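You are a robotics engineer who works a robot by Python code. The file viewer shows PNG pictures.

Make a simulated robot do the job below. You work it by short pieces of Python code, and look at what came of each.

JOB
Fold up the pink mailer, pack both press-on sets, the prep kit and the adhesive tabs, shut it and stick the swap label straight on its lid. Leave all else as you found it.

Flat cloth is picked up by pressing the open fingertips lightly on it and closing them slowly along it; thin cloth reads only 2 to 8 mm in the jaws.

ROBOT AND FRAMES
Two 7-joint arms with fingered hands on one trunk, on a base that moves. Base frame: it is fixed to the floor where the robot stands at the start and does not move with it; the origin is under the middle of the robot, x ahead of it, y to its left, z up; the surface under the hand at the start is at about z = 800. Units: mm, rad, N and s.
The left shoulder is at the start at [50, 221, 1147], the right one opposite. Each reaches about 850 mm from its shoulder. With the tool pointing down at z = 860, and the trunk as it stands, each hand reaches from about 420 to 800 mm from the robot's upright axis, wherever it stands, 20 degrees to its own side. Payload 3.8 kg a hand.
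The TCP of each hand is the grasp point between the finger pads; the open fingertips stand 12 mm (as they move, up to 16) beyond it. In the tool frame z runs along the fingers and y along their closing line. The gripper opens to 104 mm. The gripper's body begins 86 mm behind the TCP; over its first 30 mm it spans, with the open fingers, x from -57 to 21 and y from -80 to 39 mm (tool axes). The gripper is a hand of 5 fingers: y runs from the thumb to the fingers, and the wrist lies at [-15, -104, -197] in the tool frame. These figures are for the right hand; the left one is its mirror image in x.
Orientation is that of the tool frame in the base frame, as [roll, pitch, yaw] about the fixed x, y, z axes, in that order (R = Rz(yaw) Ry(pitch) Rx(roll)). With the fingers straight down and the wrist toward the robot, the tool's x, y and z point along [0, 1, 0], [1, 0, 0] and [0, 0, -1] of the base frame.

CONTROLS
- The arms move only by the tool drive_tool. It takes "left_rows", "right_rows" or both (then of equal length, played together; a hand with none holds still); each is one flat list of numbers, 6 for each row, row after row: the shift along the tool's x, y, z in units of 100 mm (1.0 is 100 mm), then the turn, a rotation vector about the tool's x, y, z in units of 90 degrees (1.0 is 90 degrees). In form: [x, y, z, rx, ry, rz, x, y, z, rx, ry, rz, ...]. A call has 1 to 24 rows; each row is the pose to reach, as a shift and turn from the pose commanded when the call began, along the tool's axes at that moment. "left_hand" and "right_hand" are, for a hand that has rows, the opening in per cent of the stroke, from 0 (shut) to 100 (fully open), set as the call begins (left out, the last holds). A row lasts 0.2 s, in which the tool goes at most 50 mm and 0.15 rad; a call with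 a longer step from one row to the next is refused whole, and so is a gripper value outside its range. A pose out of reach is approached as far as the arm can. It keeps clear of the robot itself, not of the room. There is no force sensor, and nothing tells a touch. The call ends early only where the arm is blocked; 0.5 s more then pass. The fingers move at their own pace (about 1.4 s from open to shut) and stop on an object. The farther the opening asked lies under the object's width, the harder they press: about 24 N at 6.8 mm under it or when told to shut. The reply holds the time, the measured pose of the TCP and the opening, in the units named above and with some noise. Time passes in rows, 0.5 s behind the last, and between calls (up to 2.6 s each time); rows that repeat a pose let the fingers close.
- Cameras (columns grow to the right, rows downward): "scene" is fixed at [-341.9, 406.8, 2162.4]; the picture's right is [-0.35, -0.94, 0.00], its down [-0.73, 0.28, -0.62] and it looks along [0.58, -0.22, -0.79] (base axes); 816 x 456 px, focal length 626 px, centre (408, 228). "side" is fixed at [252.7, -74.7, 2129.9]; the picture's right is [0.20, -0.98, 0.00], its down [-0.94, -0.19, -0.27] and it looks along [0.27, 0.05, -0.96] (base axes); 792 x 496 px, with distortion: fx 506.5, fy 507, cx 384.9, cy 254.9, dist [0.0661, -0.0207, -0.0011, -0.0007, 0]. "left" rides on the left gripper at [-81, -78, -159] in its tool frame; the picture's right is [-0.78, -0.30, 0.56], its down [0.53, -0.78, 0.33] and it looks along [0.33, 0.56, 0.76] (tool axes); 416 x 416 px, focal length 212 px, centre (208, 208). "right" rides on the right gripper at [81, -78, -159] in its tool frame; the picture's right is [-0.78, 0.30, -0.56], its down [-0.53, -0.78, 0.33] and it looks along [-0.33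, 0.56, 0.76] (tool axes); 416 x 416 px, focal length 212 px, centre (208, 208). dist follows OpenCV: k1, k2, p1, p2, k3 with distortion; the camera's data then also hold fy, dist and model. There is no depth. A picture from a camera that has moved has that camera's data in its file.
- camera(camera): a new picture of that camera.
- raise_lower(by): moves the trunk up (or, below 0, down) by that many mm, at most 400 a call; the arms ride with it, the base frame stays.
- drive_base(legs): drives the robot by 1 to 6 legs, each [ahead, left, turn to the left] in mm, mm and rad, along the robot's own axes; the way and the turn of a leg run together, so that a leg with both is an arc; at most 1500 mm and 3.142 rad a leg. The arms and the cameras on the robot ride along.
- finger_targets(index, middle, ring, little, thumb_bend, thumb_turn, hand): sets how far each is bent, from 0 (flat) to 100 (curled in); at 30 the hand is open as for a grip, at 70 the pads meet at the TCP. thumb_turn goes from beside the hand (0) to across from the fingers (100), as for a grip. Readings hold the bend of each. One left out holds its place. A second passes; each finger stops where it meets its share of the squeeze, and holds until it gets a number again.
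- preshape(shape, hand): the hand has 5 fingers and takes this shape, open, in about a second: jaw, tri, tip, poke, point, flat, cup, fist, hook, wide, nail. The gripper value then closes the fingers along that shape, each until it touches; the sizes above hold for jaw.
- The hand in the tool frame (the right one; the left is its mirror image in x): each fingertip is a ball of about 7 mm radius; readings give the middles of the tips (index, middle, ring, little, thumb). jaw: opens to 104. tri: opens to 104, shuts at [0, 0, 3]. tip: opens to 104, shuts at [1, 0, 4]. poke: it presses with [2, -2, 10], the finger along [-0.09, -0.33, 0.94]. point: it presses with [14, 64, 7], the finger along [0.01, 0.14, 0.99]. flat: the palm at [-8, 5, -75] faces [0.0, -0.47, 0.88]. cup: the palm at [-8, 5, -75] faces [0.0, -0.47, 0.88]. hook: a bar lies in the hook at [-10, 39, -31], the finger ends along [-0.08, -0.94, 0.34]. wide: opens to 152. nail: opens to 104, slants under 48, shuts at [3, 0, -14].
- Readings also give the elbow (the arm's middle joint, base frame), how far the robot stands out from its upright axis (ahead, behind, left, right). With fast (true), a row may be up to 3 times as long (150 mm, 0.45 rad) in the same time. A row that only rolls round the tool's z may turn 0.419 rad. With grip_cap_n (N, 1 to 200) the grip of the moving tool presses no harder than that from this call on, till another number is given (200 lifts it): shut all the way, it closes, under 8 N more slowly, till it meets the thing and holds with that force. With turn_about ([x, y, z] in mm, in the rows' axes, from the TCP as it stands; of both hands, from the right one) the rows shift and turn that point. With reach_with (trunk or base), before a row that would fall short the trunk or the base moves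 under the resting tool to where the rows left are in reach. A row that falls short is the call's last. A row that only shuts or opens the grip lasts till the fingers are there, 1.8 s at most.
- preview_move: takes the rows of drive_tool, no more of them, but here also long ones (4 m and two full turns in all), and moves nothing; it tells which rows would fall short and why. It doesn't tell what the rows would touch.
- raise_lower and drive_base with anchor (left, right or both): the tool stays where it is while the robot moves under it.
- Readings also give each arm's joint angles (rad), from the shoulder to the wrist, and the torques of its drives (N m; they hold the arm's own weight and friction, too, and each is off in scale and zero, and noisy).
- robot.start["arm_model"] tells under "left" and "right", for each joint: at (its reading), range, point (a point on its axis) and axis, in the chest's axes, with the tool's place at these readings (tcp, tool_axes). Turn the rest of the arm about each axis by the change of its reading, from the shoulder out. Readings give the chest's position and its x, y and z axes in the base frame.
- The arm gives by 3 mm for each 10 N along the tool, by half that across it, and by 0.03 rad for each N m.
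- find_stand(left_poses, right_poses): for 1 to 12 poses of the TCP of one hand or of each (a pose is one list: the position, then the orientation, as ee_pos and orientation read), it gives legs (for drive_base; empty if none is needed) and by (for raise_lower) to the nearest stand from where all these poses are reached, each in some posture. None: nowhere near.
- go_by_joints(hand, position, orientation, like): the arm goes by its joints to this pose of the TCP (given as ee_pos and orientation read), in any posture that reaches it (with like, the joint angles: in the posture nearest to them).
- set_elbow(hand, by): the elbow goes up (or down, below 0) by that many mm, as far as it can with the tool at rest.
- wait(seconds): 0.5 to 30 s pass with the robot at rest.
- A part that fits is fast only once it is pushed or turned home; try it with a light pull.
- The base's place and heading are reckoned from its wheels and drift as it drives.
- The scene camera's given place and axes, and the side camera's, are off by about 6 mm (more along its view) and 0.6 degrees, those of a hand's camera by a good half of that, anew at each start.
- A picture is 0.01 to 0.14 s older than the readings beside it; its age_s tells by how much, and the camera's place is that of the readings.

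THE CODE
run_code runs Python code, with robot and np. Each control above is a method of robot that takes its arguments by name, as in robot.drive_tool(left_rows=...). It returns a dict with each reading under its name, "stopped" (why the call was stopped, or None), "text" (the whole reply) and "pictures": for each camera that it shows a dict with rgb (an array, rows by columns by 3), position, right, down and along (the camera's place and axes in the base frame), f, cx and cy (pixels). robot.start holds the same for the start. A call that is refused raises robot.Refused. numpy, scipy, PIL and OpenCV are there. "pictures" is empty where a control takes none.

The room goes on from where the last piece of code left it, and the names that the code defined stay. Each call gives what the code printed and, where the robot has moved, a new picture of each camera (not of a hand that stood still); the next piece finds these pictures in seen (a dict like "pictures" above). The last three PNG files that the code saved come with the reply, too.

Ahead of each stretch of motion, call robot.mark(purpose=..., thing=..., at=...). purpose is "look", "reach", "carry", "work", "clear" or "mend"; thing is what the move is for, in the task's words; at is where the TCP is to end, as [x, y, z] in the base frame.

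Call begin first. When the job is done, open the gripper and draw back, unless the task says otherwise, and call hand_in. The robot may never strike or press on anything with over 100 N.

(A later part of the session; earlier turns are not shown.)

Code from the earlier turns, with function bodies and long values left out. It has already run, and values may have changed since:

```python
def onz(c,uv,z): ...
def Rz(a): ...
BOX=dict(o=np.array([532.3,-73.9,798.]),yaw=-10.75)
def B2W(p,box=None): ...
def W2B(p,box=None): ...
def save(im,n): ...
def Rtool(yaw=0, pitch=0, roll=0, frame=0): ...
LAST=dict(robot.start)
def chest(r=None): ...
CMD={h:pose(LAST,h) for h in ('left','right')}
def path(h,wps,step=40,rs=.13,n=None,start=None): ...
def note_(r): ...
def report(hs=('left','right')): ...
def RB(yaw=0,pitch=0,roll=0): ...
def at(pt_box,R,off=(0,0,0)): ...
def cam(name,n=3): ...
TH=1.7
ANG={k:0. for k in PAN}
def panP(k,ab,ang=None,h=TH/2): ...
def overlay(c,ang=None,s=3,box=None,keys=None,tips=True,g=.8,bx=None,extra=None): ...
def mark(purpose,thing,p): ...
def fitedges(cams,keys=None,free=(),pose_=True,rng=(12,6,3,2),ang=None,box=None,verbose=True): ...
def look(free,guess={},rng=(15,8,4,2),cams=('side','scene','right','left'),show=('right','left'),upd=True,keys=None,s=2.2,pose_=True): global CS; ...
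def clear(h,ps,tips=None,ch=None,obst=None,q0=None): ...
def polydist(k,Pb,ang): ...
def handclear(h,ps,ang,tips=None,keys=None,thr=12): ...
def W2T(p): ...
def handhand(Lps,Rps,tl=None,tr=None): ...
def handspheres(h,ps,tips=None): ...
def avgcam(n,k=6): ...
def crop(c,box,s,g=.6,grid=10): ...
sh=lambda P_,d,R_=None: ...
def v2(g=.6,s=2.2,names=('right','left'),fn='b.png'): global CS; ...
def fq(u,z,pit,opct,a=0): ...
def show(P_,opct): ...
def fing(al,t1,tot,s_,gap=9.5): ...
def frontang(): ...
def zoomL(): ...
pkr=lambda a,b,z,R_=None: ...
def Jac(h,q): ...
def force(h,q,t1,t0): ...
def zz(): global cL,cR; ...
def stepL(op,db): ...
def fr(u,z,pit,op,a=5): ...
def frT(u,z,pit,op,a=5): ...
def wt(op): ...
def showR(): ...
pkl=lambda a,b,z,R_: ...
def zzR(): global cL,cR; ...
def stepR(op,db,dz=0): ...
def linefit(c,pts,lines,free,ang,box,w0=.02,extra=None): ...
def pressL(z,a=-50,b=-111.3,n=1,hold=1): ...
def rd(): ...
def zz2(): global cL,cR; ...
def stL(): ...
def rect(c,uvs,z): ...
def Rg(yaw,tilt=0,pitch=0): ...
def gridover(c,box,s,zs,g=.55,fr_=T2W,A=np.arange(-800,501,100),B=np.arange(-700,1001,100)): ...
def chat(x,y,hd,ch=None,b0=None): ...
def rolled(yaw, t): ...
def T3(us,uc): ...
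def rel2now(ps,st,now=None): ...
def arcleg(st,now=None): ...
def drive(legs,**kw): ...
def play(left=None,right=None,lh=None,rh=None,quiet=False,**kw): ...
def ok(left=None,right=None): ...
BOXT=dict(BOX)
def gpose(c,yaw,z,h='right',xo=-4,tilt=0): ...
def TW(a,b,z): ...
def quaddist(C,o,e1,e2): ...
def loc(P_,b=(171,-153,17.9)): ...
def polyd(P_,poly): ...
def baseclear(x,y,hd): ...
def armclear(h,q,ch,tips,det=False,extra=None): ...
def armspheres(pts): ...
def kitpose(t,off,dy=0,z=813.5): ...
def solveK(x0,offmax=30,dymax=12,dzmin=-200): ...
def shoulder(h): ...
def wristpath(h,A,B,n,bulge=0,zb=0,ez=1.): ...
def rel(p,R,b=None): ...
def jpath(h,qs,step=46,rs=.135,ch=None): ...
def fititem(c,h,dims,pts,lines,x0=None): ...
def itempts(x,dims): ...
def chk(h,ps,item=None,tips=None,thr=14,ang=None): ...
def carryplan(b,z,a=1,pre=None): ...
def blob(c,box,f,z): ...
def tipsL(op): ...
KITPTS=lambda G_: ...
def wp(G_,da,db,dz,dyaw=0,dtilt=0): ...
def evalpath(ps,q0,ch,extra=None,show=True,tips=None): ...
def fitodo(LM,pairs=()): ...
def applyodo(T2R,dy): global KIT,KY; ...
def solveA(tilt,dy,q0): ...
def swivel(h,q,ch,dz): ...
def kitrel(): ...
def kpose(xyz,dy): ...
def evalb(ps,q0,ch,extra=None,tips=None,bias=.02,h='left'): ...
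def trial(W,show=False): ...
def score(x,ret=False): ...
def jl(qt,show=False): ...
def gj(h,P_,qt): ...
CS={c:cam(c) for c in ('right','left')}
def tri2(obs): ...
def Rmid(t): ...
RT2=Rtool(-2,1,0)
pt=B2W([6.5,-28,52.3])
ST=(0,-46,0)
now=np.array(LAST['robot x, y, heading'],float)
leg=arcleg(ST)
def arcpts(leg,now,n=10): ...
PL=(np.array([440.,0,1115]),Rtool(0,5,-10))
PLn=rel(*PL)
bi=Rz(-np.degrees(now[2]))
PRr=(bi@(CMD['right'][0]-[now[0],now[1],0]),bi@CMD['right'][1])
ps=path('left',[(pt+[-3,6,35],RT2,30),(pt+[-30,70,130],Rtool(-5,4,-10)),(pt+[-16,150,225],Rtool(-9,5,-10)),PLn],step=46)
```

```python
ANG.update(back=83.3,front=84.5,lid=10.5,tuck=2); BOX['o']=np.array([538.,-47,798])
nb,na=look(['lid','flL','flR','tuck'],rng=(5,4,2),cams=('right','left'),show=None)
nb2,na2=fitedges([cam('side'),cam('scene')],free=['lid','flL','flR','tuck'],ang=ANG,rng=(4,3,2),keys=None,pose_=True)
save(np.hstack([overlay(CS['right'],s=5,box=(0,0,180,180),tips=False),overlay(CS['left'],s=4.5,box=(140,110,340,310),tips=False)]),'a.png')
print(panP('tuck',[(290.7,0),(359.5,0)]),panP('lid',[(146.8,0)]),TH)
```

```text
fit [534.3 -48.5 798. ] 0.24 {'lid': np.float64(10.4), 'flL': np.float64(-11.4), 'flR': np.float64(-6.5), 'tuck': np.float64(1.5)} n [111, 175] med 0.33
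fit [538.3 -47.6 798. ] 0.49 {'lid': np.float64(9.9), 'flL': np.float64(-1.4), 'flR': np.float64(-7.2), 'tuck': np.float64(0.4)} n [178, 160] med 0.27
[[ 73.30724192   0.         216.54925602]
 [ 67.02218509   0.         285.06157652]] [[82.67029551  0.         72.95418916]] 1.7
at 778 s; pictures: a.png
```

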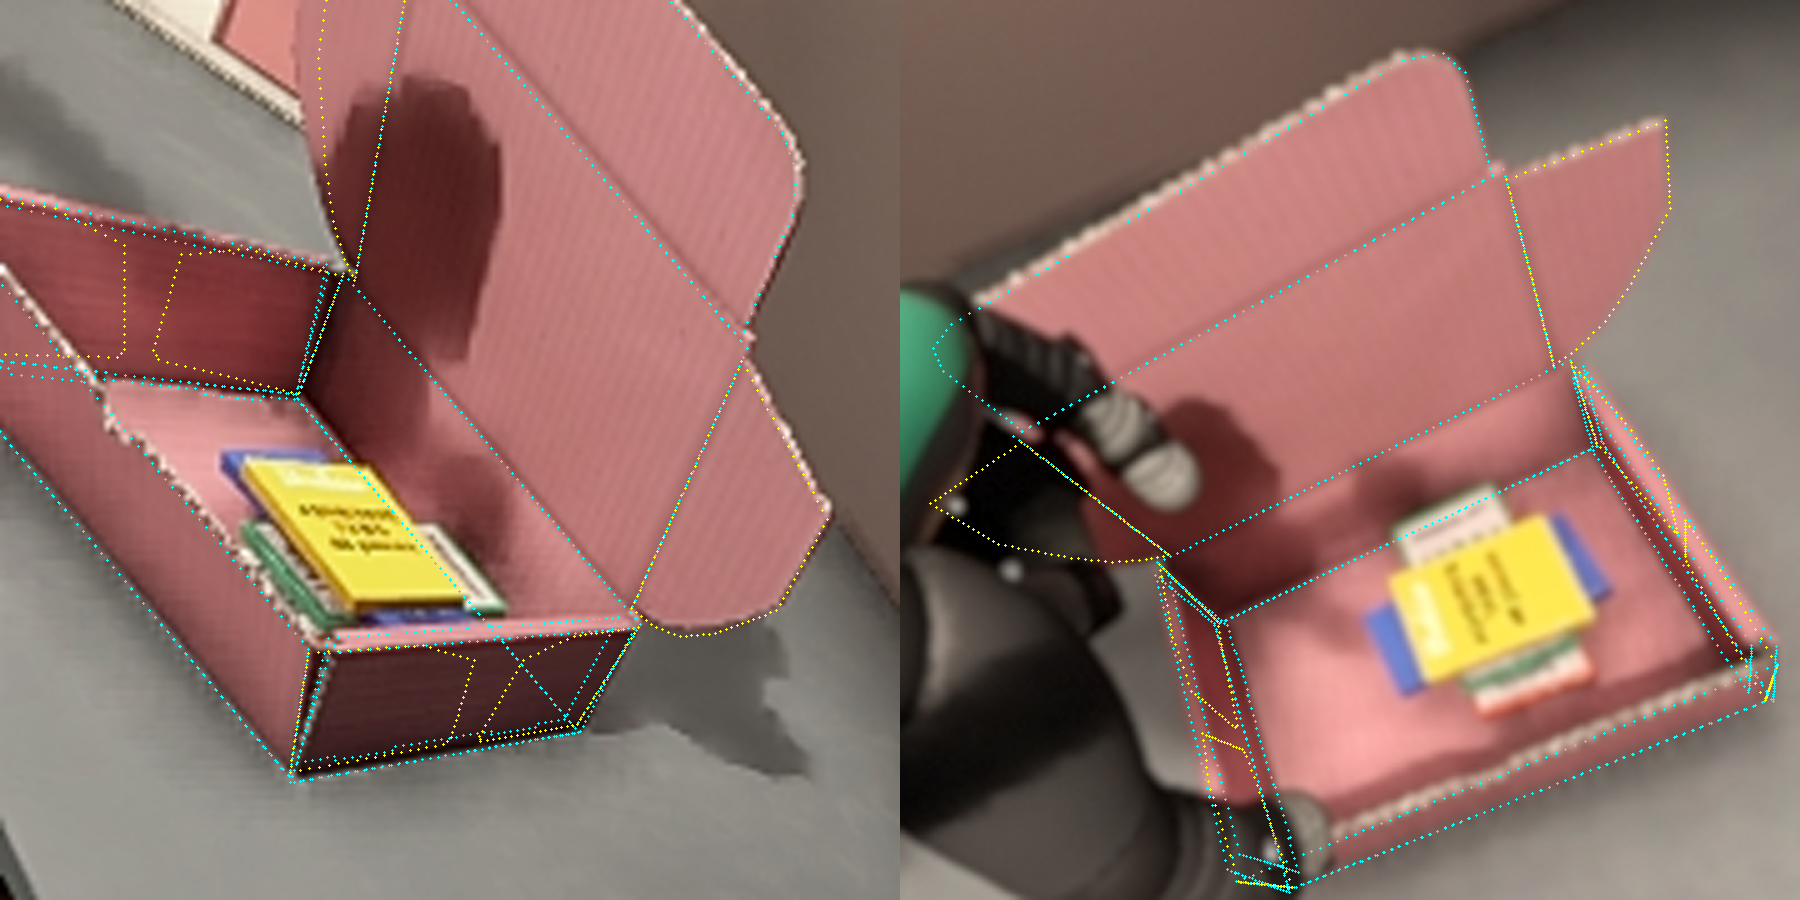

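```python
BOX['o']=np.array([535.,-48.3,798]); BOX['yaw']=0.2; ANG.update(flL=1,flR=-6,lid=10.3,tuck=1.5)
applyodo(lambda P_:np.asarray(P_,float)+[-4.5,-1.5,0],0.0)
SG={'left':1,'right':-1}; FL={'left':'flL','right':'flR'}
def fpt(h,th,d=50,r=103,hh=-7,ang=None): return panP(FL[h],[(146.8+r,SG[h]*(107.5+d))],{**(ang or ANG),FL[h]:th},h=hh)[0]
def tipsH(h,op,shape='tip'):
    L=op/2+7.5; m=np.array([1 if h=='right' else -1,1,1])
    T=np.array([[0,L,4],[-9.6,-4,-47],[-25.5,-6.7,-56],[-36,-8.6,-62],[0,-L,3.]])
    if shape=='tri': T[0]=[6,L,4]; T[1]=[-11,L,4]
    return T*m
tR=np.array(LAST['right_fingertips']); print(tR)
HL=at(panP('tuck',[(340,-55)])[0],RB(0,5,-20),(0,0,3)); print(W2B(HL[0]))
for pitch,roll,yaw in ((10,45,0),(10,55,0),(20,45,0),(10,45,10),(10,45,-10)):
    RP=RB(yaw,pitch,roll); res=[]
    for th in (-20,-6,20,45,70,100):
        P_=at(fpt('right',th),RP,tR[0]); a_={**ANG,'flR':max(th,-6)}
        C,r_=handspheres('right',P_,tR); keep=np.ones(len(C),bool); keep[18]=False
        d={k:round((polydist(k,W2B(C[keep]),a_)-r_[keep]).min()) for k in ('flR','lid','tuck','spR')}
        res.append((th,min(d.values()),min(d,key=d.get),handhand([HL],[P_],tipsH('left',2,'tri'),tR)))
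    print(pitch,roll,yaw,res)
```

```text
[[  0.1  45.6   3.7]
 [ -8.7  -4.4 -47.1]
 [-25.7  -6.7 -55.5]
 [-36.4  -8.6 -61.5]
 [ -0.6 -45.9   2.7]]
[ 68.99078369 -53.97784404 268.48341032]
10 45 0 [(-20, 5, 'flR', 110), (-6, -7, 'flR', 114), (20, -2, 'flR', 116), (45, 2, 'flR', 113), (70, 6, 'flR', 105), (100, 8, 'flR', 89)]
10 55 0 [(-20, 5, 'flR', 114), (-6, -7, 'flR', 116), (20, -1, 'flR', 118), (45, 4, 'flR', 115), (70, 8, 'flR', 107), (100, 11, 'flR', 93)]
20 45 0 [(-20, 3, 'flR', 109), (-6, -9, 'flR', 114), (20, -5, 'flR', 117), (45, 0, 'flR', 114), (70, 4, 'flR', 105), (100, 8, 'flR', 91)]
10 45 10 [(-20, 7, 'flR', 112), (-6, -5, 'flR', 115), (20, 0, 'flR', 117), (45, 4, 'flR', 114), (70, 7, 'flR', 105), (100, 9, 'flR', 88)]
10 45 -10 [(-20, 4, 'flR', 99), (-6, -8, 'flR', 105), (20, -4, 'flR', 115), (45, 0, 'flR', 113), (70, 4, 'flR', 104), (100, 8, 'flR', 89)]
at 778 s; pictures: none, as the robot has not moved
```

```python
RP=RB(8,-3,48)
def pushP(h,th,R_,tp,**k): return at(fpt(h,th,d=k.pop('d',52),r=k.pop('r',104),**k),R_,tp)
P0=pushP('right',-22,RP,tR[0])
Rw=[(np.array([480.,-400,1050]),RB(10,8,25)),sh(P0,(-10,-70,35)),P0]
psR=path('right',Rw,step=46)
HLup=sh(HL,(0,0,42))
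psL=path('left',[sh(HL,(-50,15,55)),HLup],step=40,n=len(psR)); print(len(psR),len(psL))
o=clear('right',psR+[pushP('right',t,RP,tR[0]) for t in (0,25,50,75,100)]); print(np.array([x[0] for x in o]).round(2)); print([x[3][3].round(0) for x in o[::3]])
o=clear('left',psL+[HL]); chk('right',psR,thr=15); chk('left',psL,tips=tipsH('left',50,'tri'),thr=15); ok(psL,psR)
```

```text
10 10
right n 15 ikerr 0.0 q [ 1.31  1.22 -1.24  1.92  1.84 -0.65  0.6 ] elbow [ 172. -522. 1105.] min elbow z 1094 {}
[[ 1.57  2.13 -1.25  2.12  2.19 -0.91 -0.45]
 [ 1.5   2.01 -1.2   2.06  2.15 -0.88 -0.27]
 [ 1.44  1.88 -1.15  2.    2.1  -0.88 -0.1 ]
 [ 1.4   1.75 -1.11  1.92  2.04 -0.89  0.06]
 [ 1.38  1.61 -1.1   1.83  2.03 -0.91  0.15]
 [ 1.37  1.46 -1.1   1.73  2.05 -0.93  0.19]
 [ 1.37  1.31 -1.11  1.61  2.08 -0.94  0.21]
 [ 1.36  1.17 -1.12  1.47  2.12 -0.96  0.2 ]
 [ 1.35  1.1  -1.15  1.49  2.08 -0.89  0.26]
 [ 1.34  1.04 -1.19  1.51  2.01 -0.82  0.32]
 [ 1.32  1.11 -1.18  1.6   2.03 -0.8   0.33]
 [ 1.3   1.19 -1.18  1.7   2.02 -0.76  0.36]
 [ 1.29  1.24 -1.2   1.8   1.99 -0.71  0.41]
 [ 1.3   1.25 -1.22  1.88  1.92 -0.67  0.5 ]
 [ 1.31  1.22 -1.24  1.92  1.84 -0.65  0.6 ]]
[array([ -77., -521., 1174.]), array([  32., -550., 1166.]), array([ 150., -533., 1124.]), array([ 214., -496., 1094.]), array([ 167., -524., 1105.])]
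left n 11 ikerr 0.0 q [ 1.71  0.34 -1.3   1.52  0.98 -1.28  1.32] elbow [ 332.  256. 1151.] min elbow z 1151 {}
9 [  59. -164.  182.] {'flR': (8.7, 43)} 
every row is in reach
at 778 s; pictures: scene, side
```

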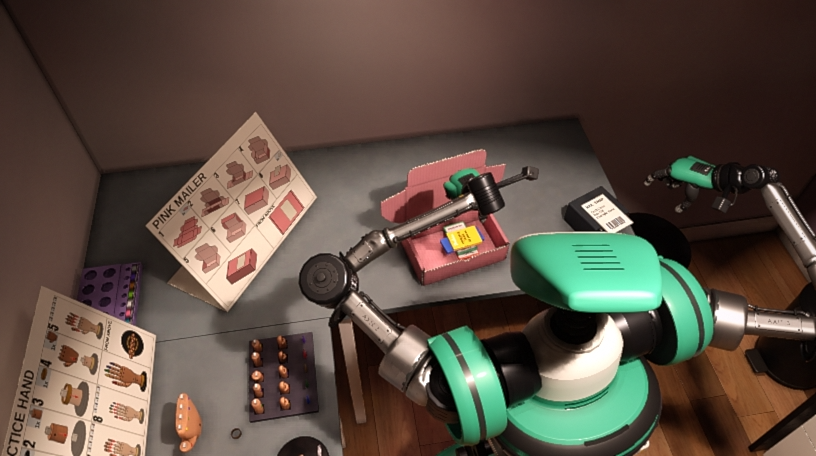

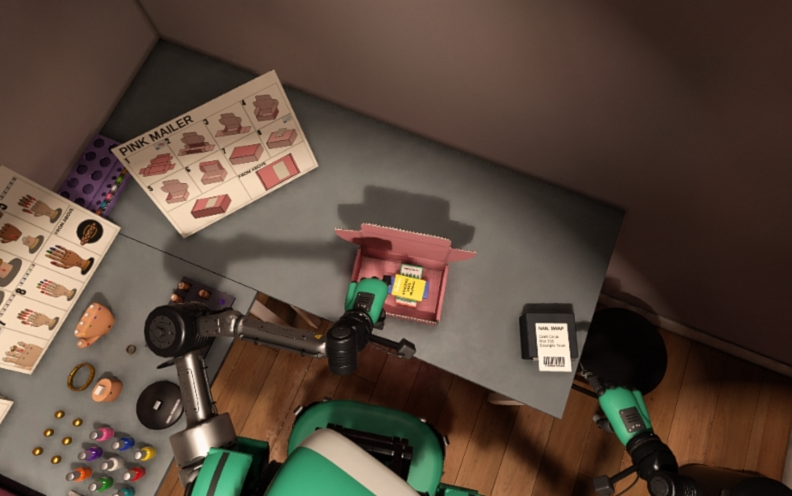

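```python
mark('reach','pink mailer lid',HL)
r=note_(robot.preshape(shape='tri',hand='left')); print(LAST['left_fingertips'])
psL=path('left',[sh(HL,(-55,15,55)),sh(HL,(-4,0,40)),HL],step=40,n=len(psR)); chk('left',psL,tips=tipsH('left',60,'tri'),thr=8); ok(psL,psR)
r=play(left=psL,right=psR,lh=45); print(LAST['right_elbow'],LAST['left_fingertips'])
nb,na=look(['lid','flR','tuck'],rng=(6,4,2),cams=('right','left'),upd=False)
```

```text
[[-7.2, 55.6, 4.4], [9.0, 52.5, 3.9], [24.9, -6.4, -55.0], [36.0, -7.7, -61.9], [0.1, -60.1, 2.4]]
9 [ 69. -54. 268.] {'tuck': (-4.6, 44)} 
every row is in reach
["left joints allow a turn about the tool's z of: [2.094, -1.396]", "right joints allow a turn about the tool's z of: [2.269, -1.396]"]
left box [ 69.2 -55.2 268.4] err(box ax) [ 0.2 -1.3 -0.1] rot [ 0.2 -0.1 -0. ] open 46.2 q [ 1.7   0.34 -1.28  1.52  0.97 -1.29  1.31] tq [15.05, 0.97, 4.86, 2.13, -0.42, 0.31, 0.23]
   tips box [[100.7, -64.0, 270.4], [99.5, -47.5, 264.6], [56.0, -13.1, 313.0], [56.1, -0.7, 313.6], [39.1, -57.5, 263.5]] bend [52.0, 52.0, 95.0, 96.0, 54.0, 100.0]
right box [  54.4 -164.1  178.2] err(box ax) [-4.2 -0.5 -4.2] rot [-0.1  0.3  0.1] open 78.6 q [ 1.34  1.06 -1.18  1.53  2.01 -0.81  0.33] tq [12.75, 3.0, 9.88, 1.77, 0.49, 0.56, -0.11]
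   tips box [[98.7, -153.2, 174.0], [58.4, -204.9, 203.4], [59.0, -222.7, 196.5], [59.1, -234.5, 192.6], [8.9, -170.7, 177.8]] bend [40.0, 93.0, 95.0, 96.0, 41.0, 99.0]
[212.2, -499.9, 1094.8] [[-8.9, 31.3, 3.9], [8.6, 30.1, 3.7], [24.6, -8.2, -57.2], [36.0, -7.7, -61.9], [-0.5, -30.5, 2.7]]
fit [535.1 -49.6 798. ] -0.17 {'lid': np.float64(9.3), 'flR': np.float64(-4.1), 'tuck': np.float64(4.6)} n [64, 137] med 0.54
at 782 s; pictures: scene, right, left, side, a.png
```

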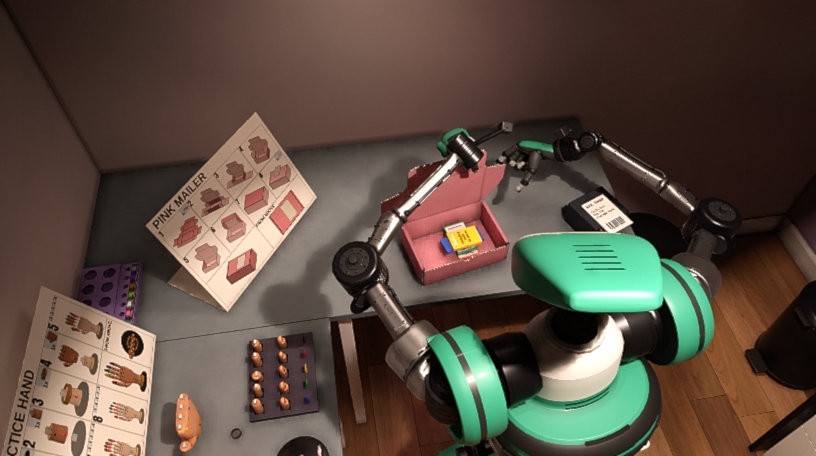

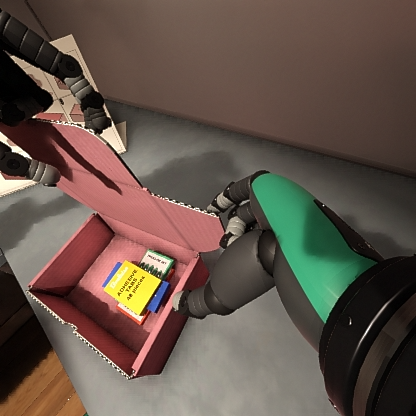

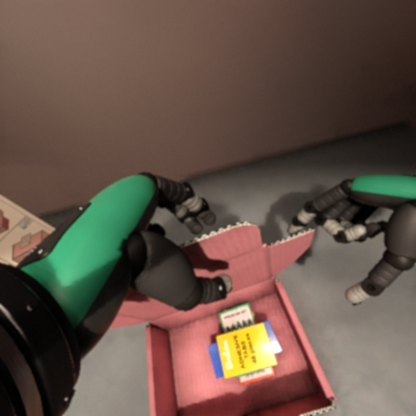

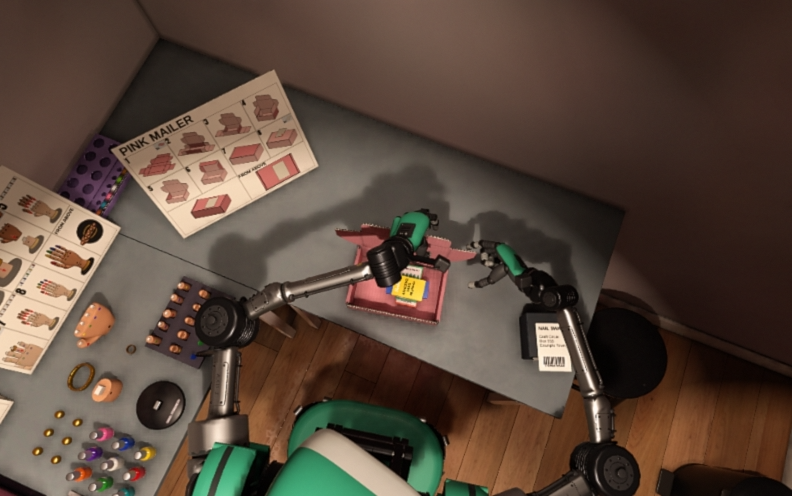

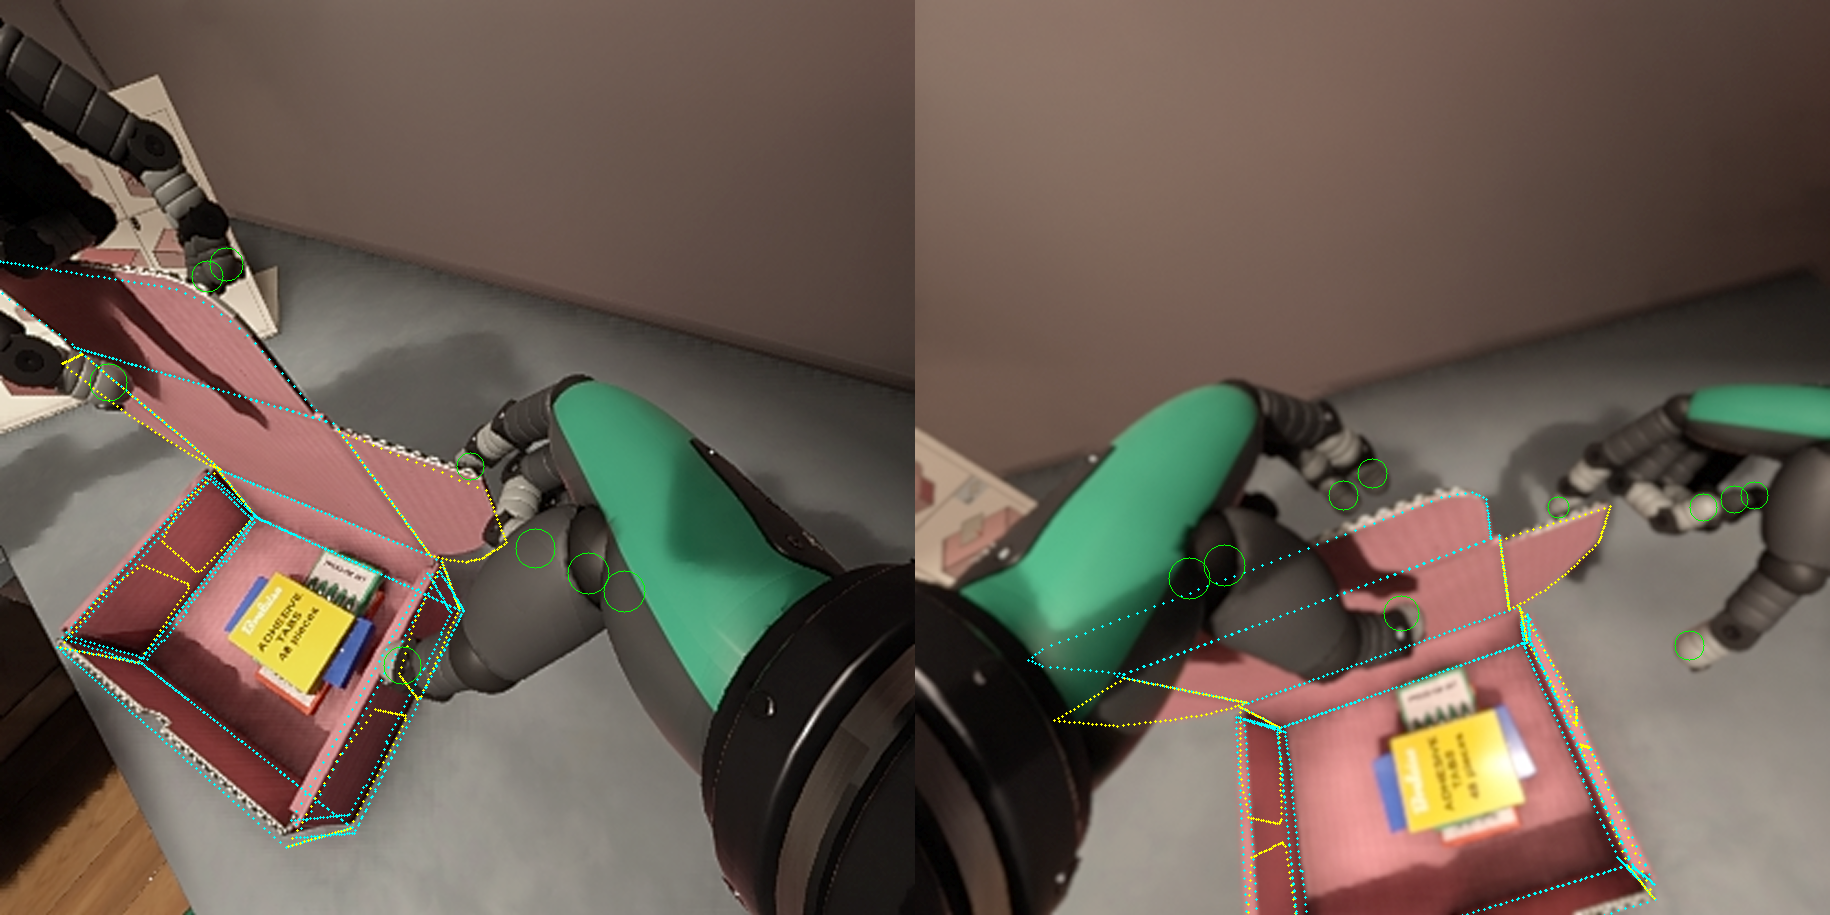

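```python
A=avgcam('right',5); S_=avgcam('scene',4)
save(np.hstack([crop(A,(0,40,150,190),6,g=.5),crop(S_,(410,115,510,215),9,g=.7)]),'a.png'); print(force('left'))
```

```text
Traceback (most recent call last):
  File "code524", line 2, in <module>
    save(np.hstack([crop(A,(0,40,150,190),6,g=.5),crop(S_,(410,115,510,215),9,g=.7)]),'a.png'); print(force('left'))
                                                                                                      ~~~~~^^^^^^^^
TypeError: force() missing 3 required positional arguments: 'q', 't1', and 't0'
at 782 s; pictures: a.png
```

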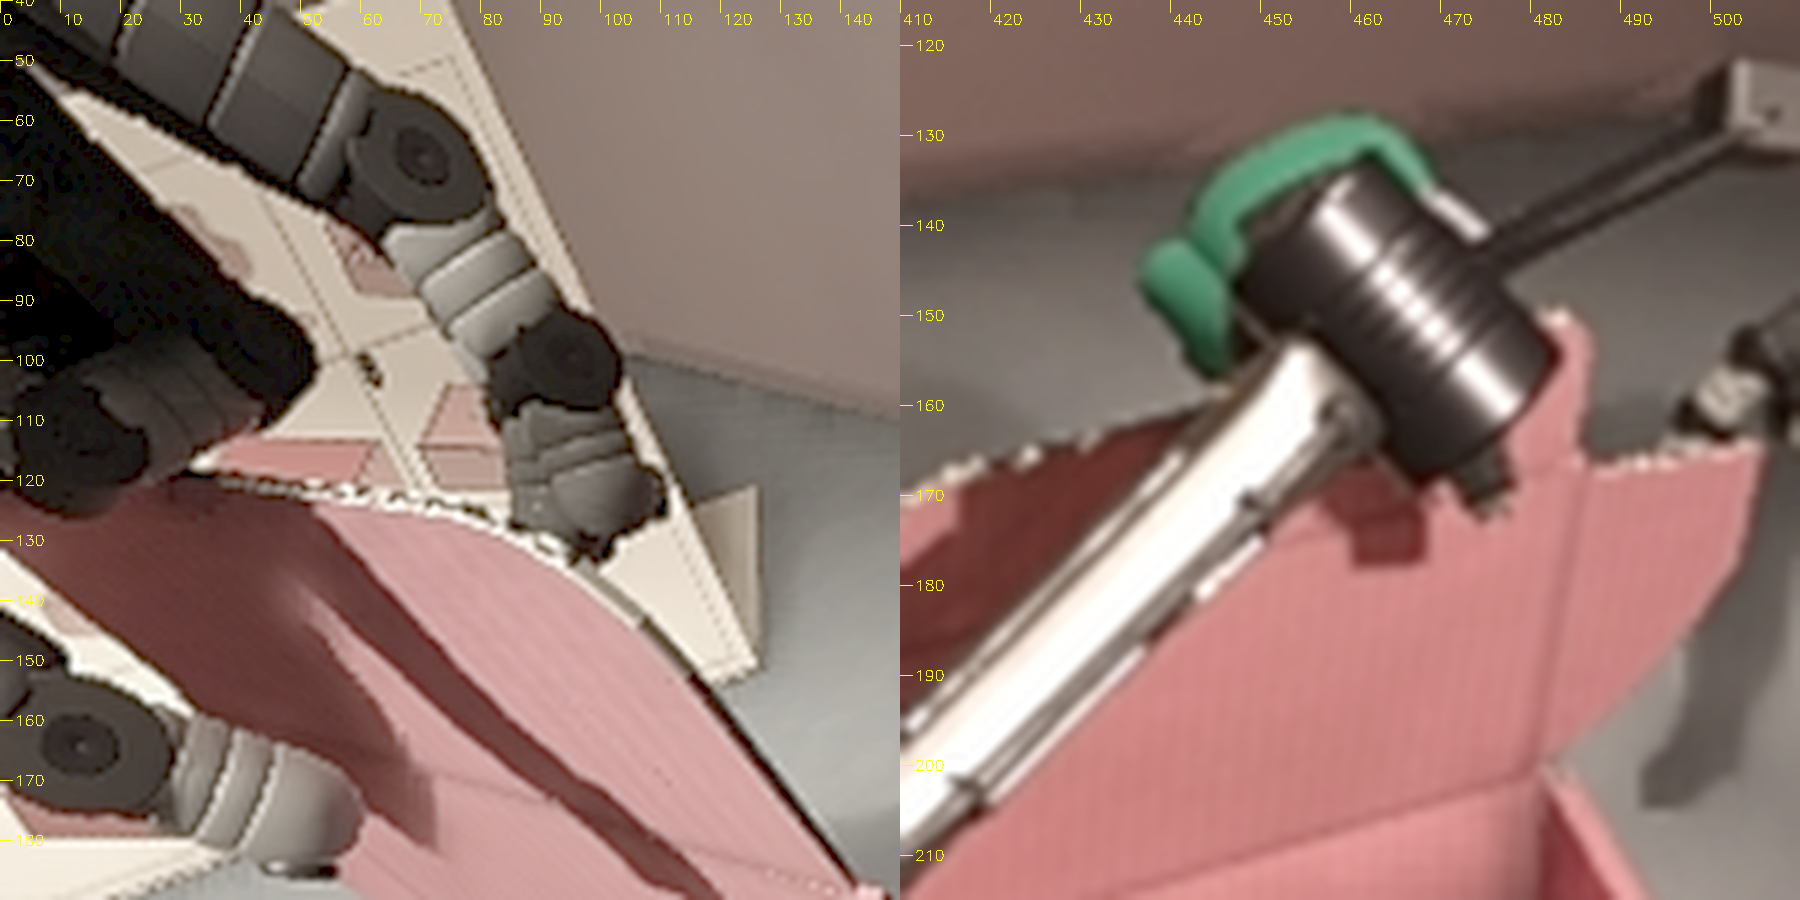

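```python
HL=at([67.5,-55,266],RB(0,6,-10),(0,0,3))
mark('work','pink mailer lid flap',pushP('right',100,RP,tR[0]))
r=play(left=path('left',[HL],n=2)+[HL]*3,lh=0,grip_cap_n=16); print(LAST['left_fingertips'])
nb,na=look(['lid','flR','tuck'],rng=(6,4,2),cams=('right','left'),upd=False)
```

```text
["left joints allow a turn about the tool's z of: [1.92, -1.222]"]
left box [ 65.9 -54.4 269.8] err(box ax) [-1.3  0.1  0.9] rot [ 0.3 -0.  -0.2] open 3.6 q [ 1.77  0.25 -1.35  1.45  0.95 -1.39  1.25] tq [15.7, 0.84, 6.09, 2.19, -0.72, 0.3, 0.29]
   tips box [[74.2, -63.8, 267.4], [73.3, -46.3, 265.8], [53.9, -20.3, 319.4], [51.9, -8.7, 323.6], [56.7, -54.6, 266.2]] bend [70.0, 70.0, 95.0, 96.0, 68.0, 100.0]
[[-8.8, 7.9, 4.8], [8.7, 7.0, 3.3], [25.3, -6.3, -55.6], [36.0, -7.7, -61.9], [0.4, -9.5, 2.6]]
fit [535.8 -49.3 798. ] -0.18 {'lid': np.float64(11.9), 'flR': np.float64(-6.0), 'tuck': np.float64(0.2)} n [69, 110] med 0.4
at 784 s; pictures: scene, left, side, a.png
```

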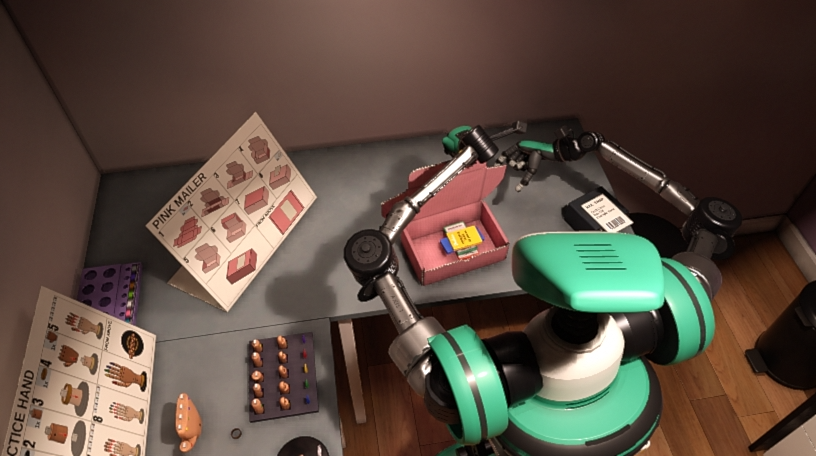

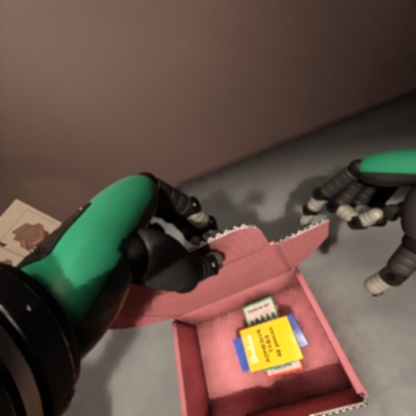

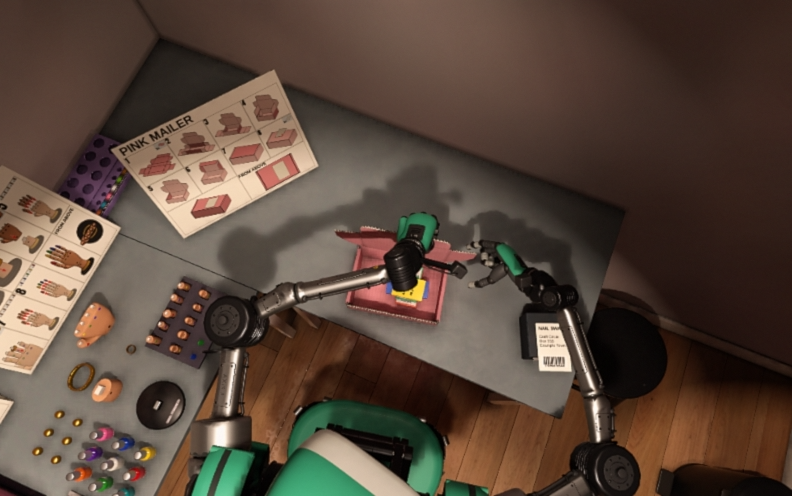

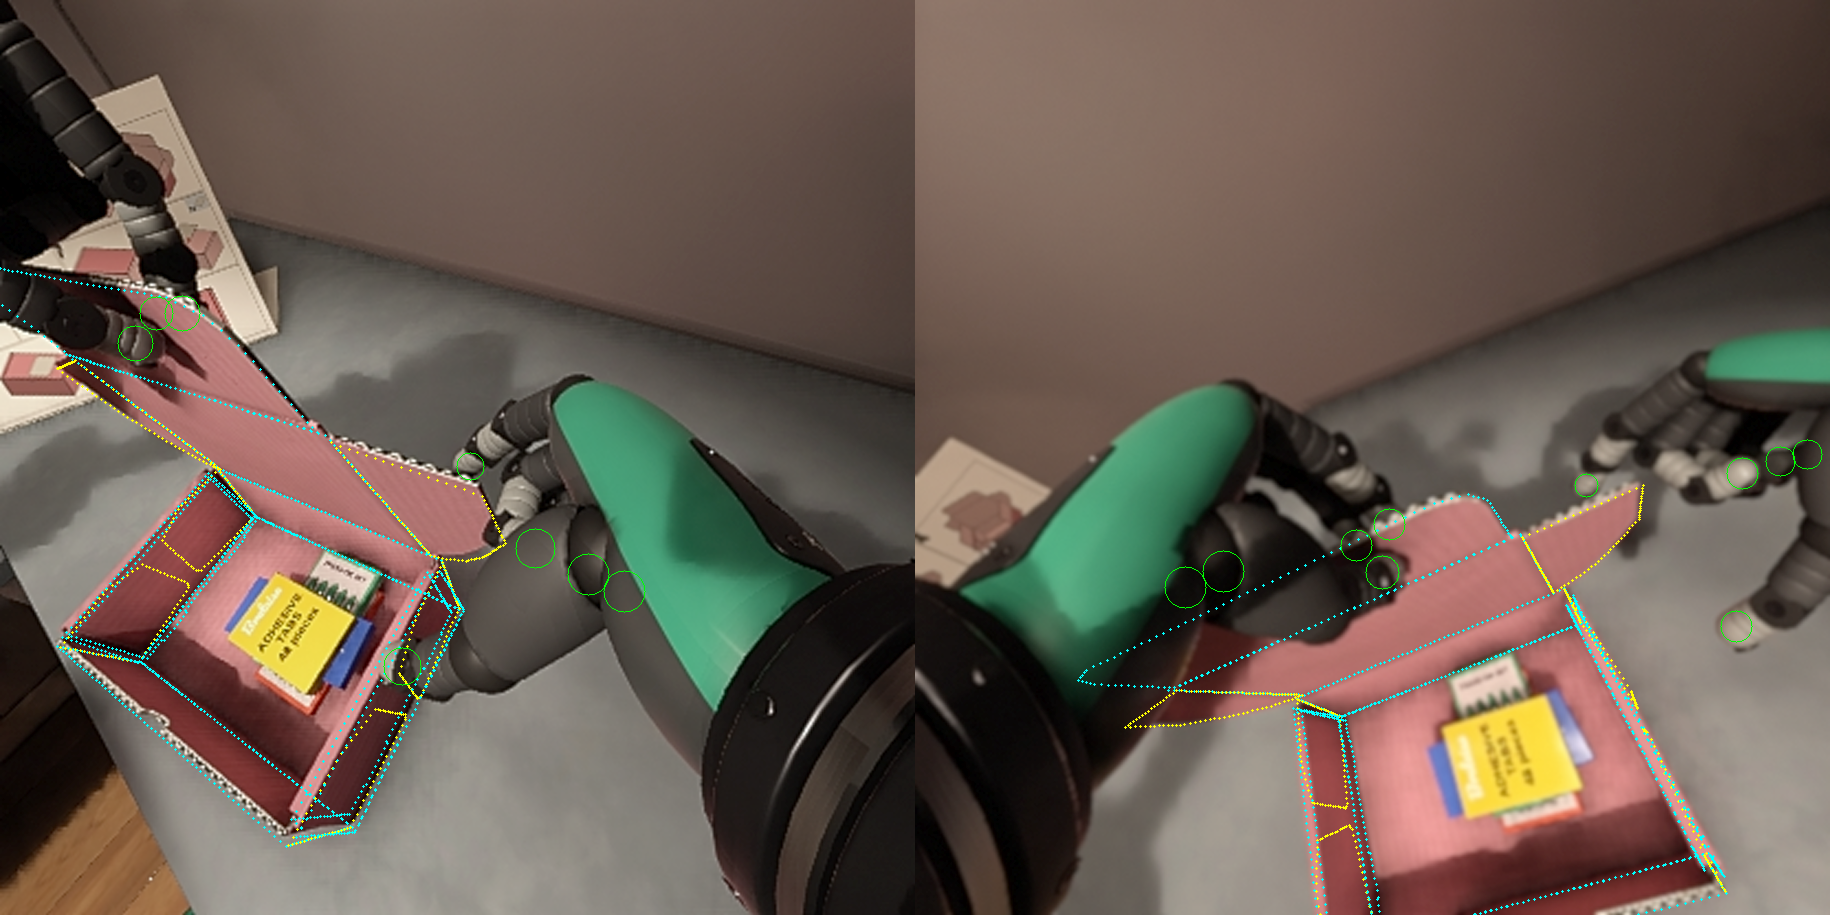

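```python
ANG.update(lid=11.8,tuck=.5); BOX['o']=np.array([535.5,-49,798]); BOX['yaw']=0.
ps=[pushP('right',t,RP,tR[0]) for t in (-8,7,23,39,55)]; print(handhand([HL],ps+[pushP('right',105,RP,tR[0])])); ok(None,ps)
r=play(right=ps)
nb,na=look(['lid','flR','tuck'],guess={'flR':52},rng=(10,6,4,2),cams=('right','left'),upd=False)
```

```text
84
every row is in reach
["right joints allow a turn about the tool's z of: [2.793, -2.094]"]
right box [ -11.1 -154.6  177.5] err(box ax) [-2.4  0.2  0.3] rot [-0.1  0.3 -0. ] open 74.1 q [ 1.26  1.25 -1.18  1.84  1.97 -0.7   0.44] tq [9.57, 3.1, 9.95, 1.37, 0.59, 0.5, -0.18]
   tips box [[33.3, -143.4, 172.9], [-7.1, -195.4, 202.7], [-6.4, -213.2, 195.8], [-6.4, -225.0, 191.9], [-56.7, -161.5, 177.4]] bend [40.0, 93.0, 95.0, 96.0, 41.0, 99.0]
fit [539.  -35.7 798. ] -2.0 {'lid': np.float64(17.0), 'flR': np.float64(40.2), 'tuck': np.float64(-11.1)} n [58, 29] med 0.62
at 785 s; pictures: scene, right, left, side, a.png
```

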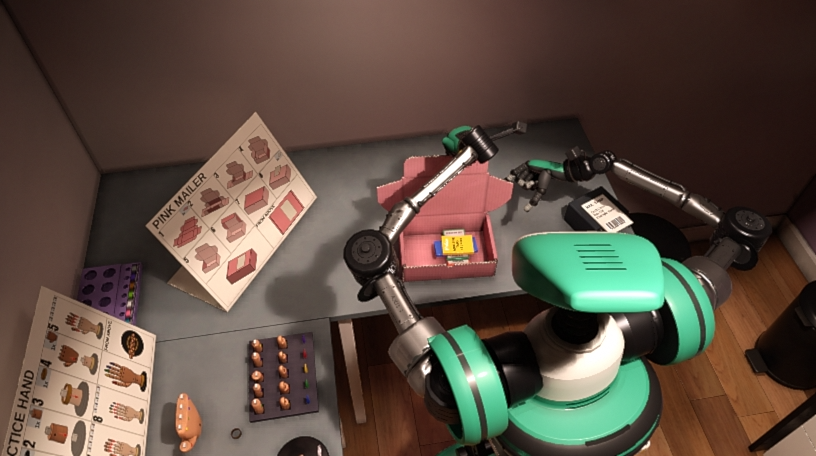

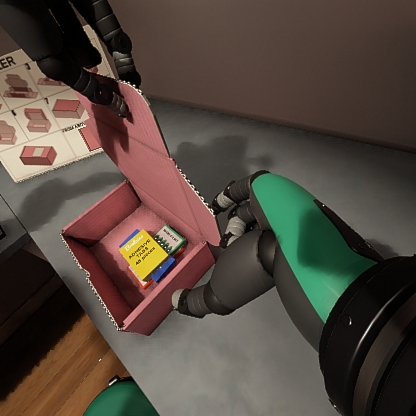

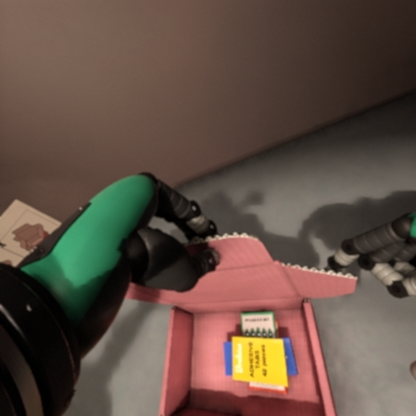

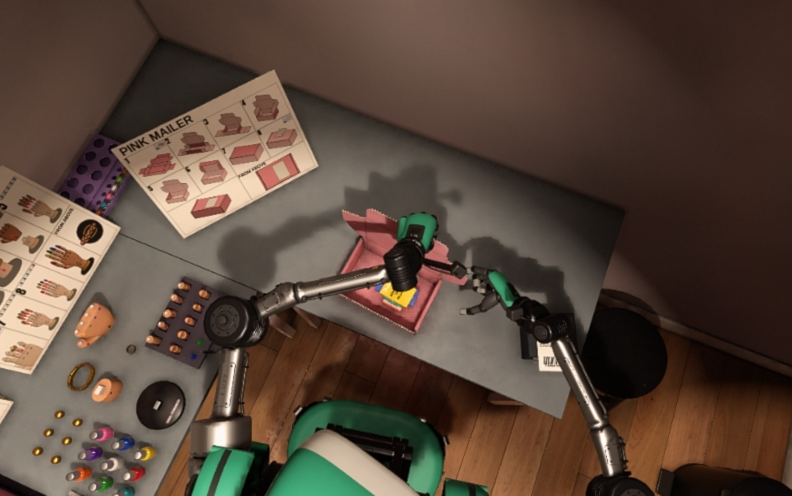

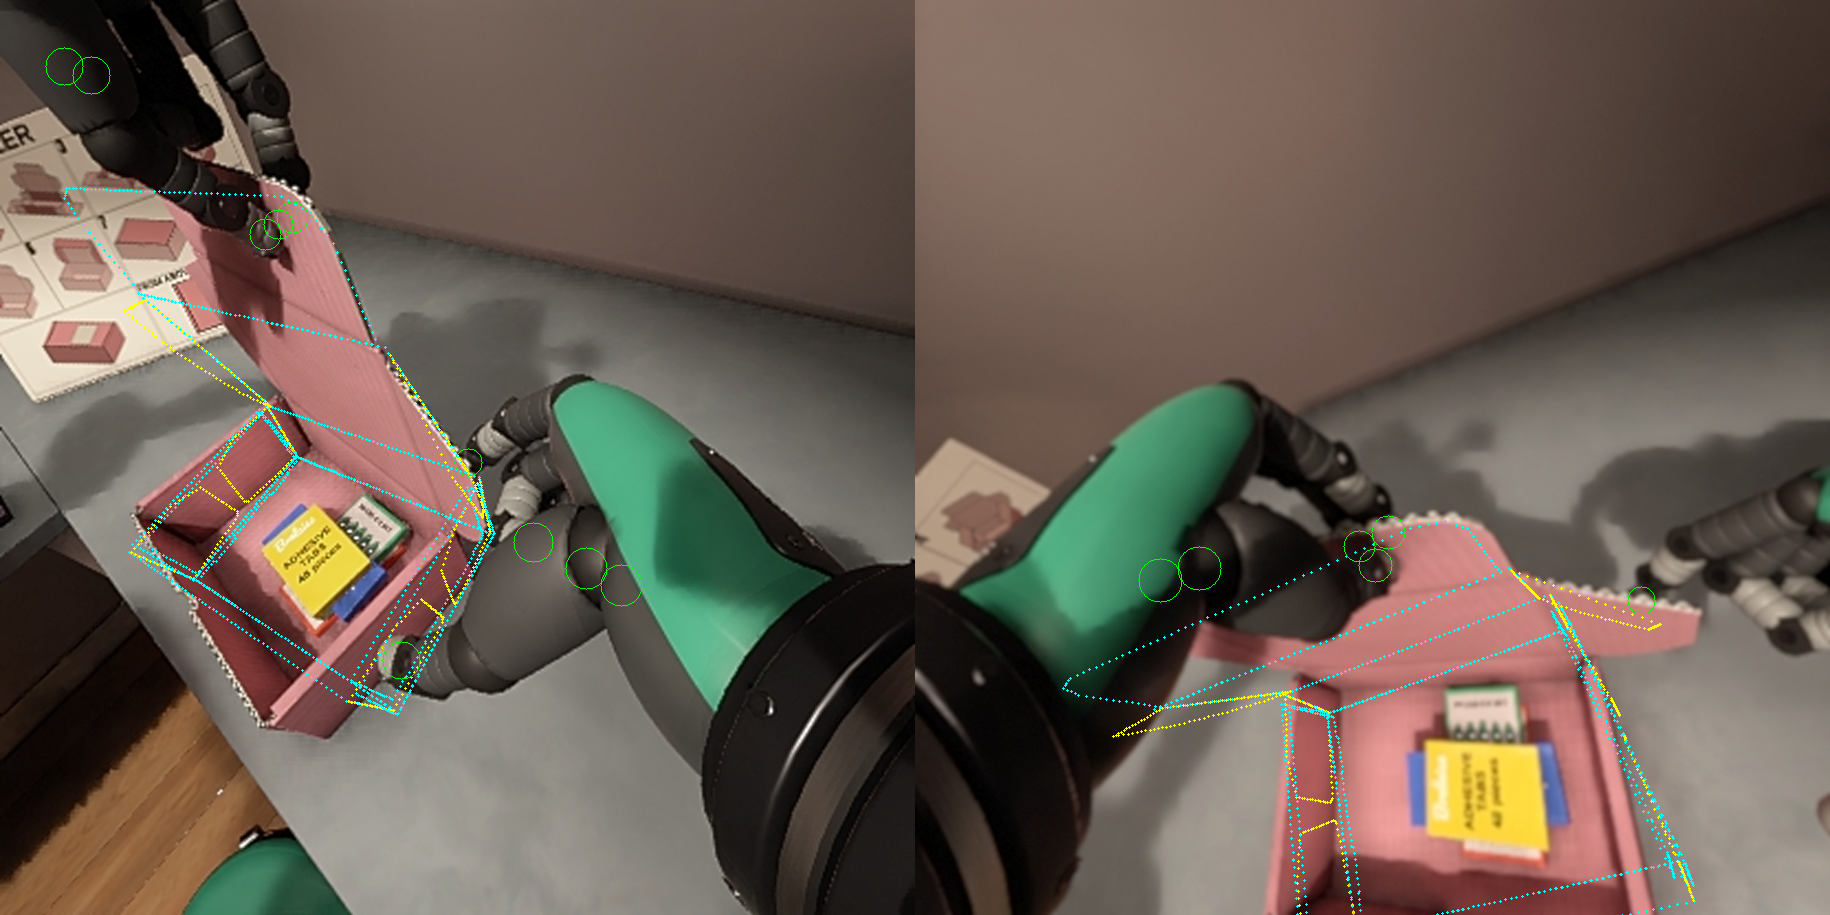

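```python
print(LAST['left_fingertips'],LAST['left_bend']); report(['left'])
piv=B2W([67,-55,0]); o=piv+Rz(-20)@(BOX['o']-piv); BOX['o']=o; BOX['yaw']=-20.
nb,na=look(['lid','flR','tuck'],guess={'flR':20,'lid':16,'tuck':-8},rng=(15,10,6,4,2),cams=('right','left','side','scene'))
print(W2T(B2W([[-82,118,0],[-82,-118,0]])))
```

```text
[[-8.1, 3.9, 2.4], [8.2, 6.7, 5.2], [25.7, -6.4, -64.5], [36.9, -6.0, -70.2], [2.2, -5.9, 2.3]] [71.0, 69.0, 100.0, 100.0, 69.0, 100.0]
left box [ 65.3 -53.3 269.6] err(box ax) [-1.6  0.2  0.7] rot [ 0.2  0.  -0.2] open 0.0 q [ 1.77  0.25 -1.35  1.46  0.95 -1.39  1.25] tq [16.67, 1.36, 5.97, 1.48, -0.8, 0.46, 0.37]
   tips box [[69.4, -61.6, 269.0], [72.5, -46.0, 263.8], [52.2, -17.2, 327.8], [52.0, -5.2, 331.5], [59.7, -51.6, 266.4]] bend [71.0, 69.0, 100.0, 100.0, 69.0, 100.0]
fit [559.3 -29.4 798. ] -17.85 {'lid': np.float64(15.6), 'flR': np.float64(27.4), 'tuck': np.float64(-11.2)} n [79, 52, 120, 101] med 0.41
[[-48.61624957 176.00263511   0.        ]
 [-77.77704206 -58.18884249   0.        ]]
at 785 s; pictures: a.png
```

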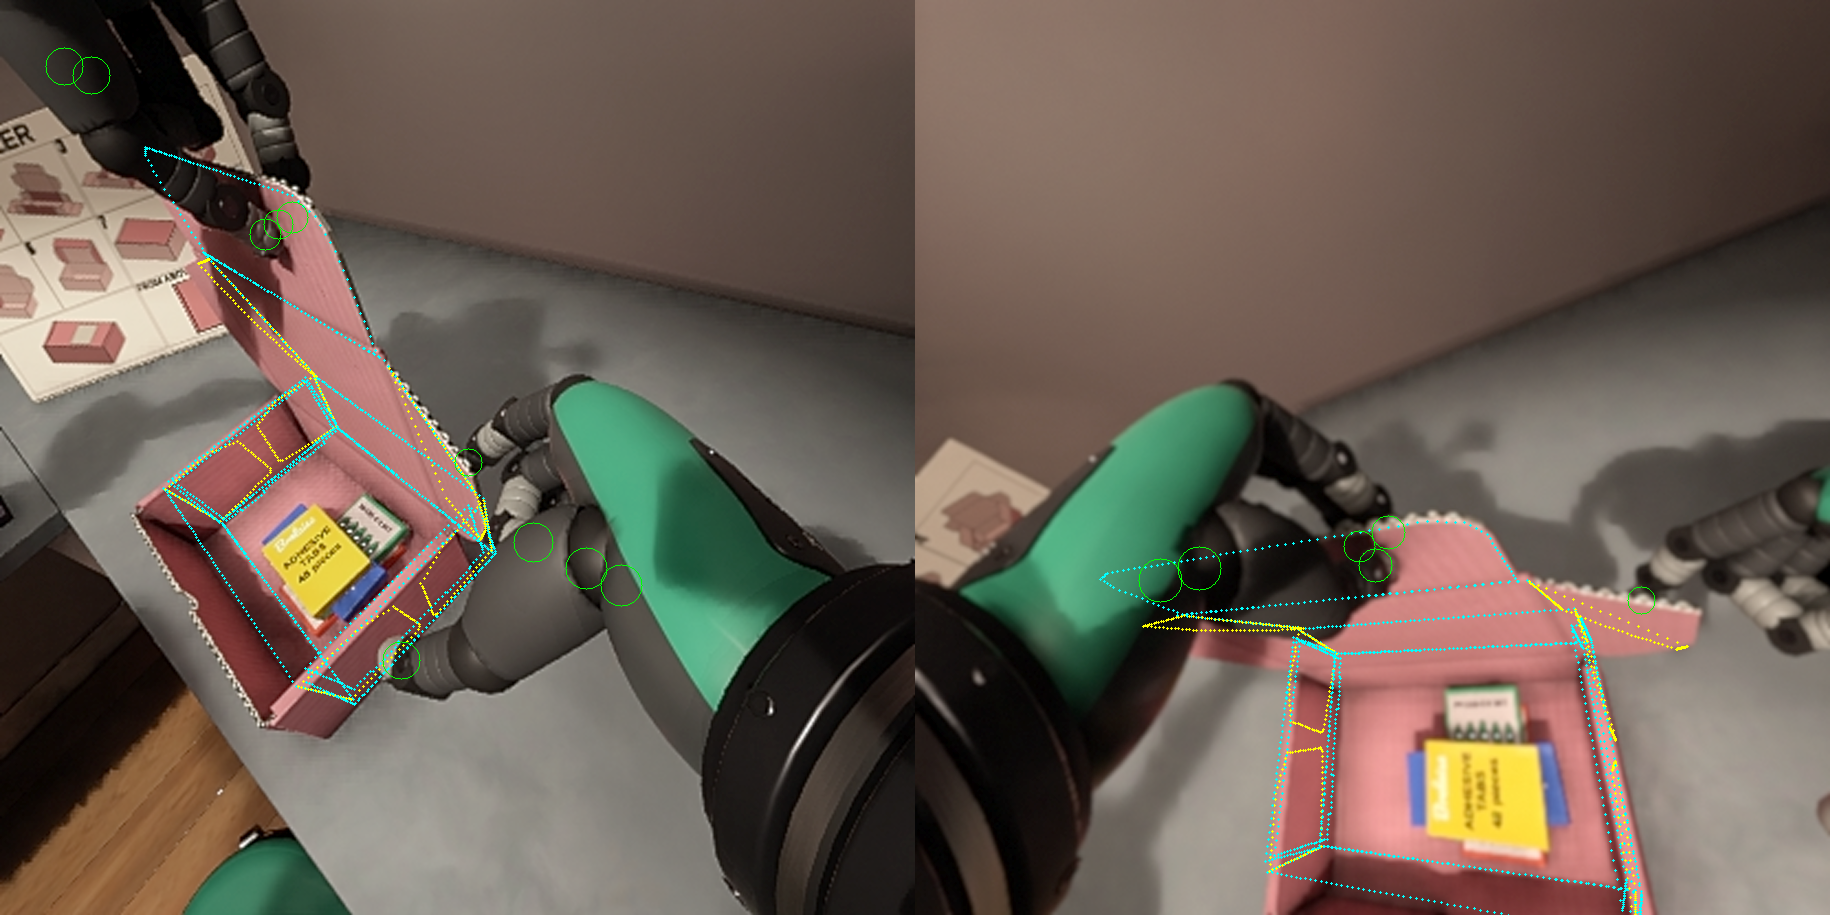

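```python
cr=CS['right']; cs_=CS['side']
A_=onz(cr,(138/2.2,512/2.2),871); B_=onz(cr,(268/2.2,726/2.2),871); print(A_,B_,np.linalg.norm(A_-B_))
yaw=np.degrees(np.arctan2(*(A_-B_)[1::-1]))-90; BOX['yaw']=yaw; BOX['o']=np.r_[((A_+B_)/2)[:2],798]+Rz(yaw)@[81,0,0]; print(BOX)
nb,na=look(['lid','flR','tuck'],guess={'flR':15,'lid':8,'tuck':-10},rng=(8,6,4,2),cams=('right','left','side','scene'))
print(W2T(B2W([[-82,118,0],[-82,-118,0]])))
```

```text
[490.7523321  110.28579564 871.        ] [ 422.50162079 -111.69183968  871.        ] 232.23313755621427
{'o': array([534.04998615, -24.50801245, 798.        ]), 'yaw': np.float64(-17.090915164203338)}
fit [533.8 -21.  798. ] -16.55 {'lid': np.float64(5.6), 'flR': np.float64(12.8), 'tuck': np.float64(-1.8)} n [147, 81, 154, 177] med 0.37
[[ -78.07254504  177.90392119    0.        ]
 [-101.92540054  -56.88756351    0.        ]]
at 785 s; pictures: a.png
```

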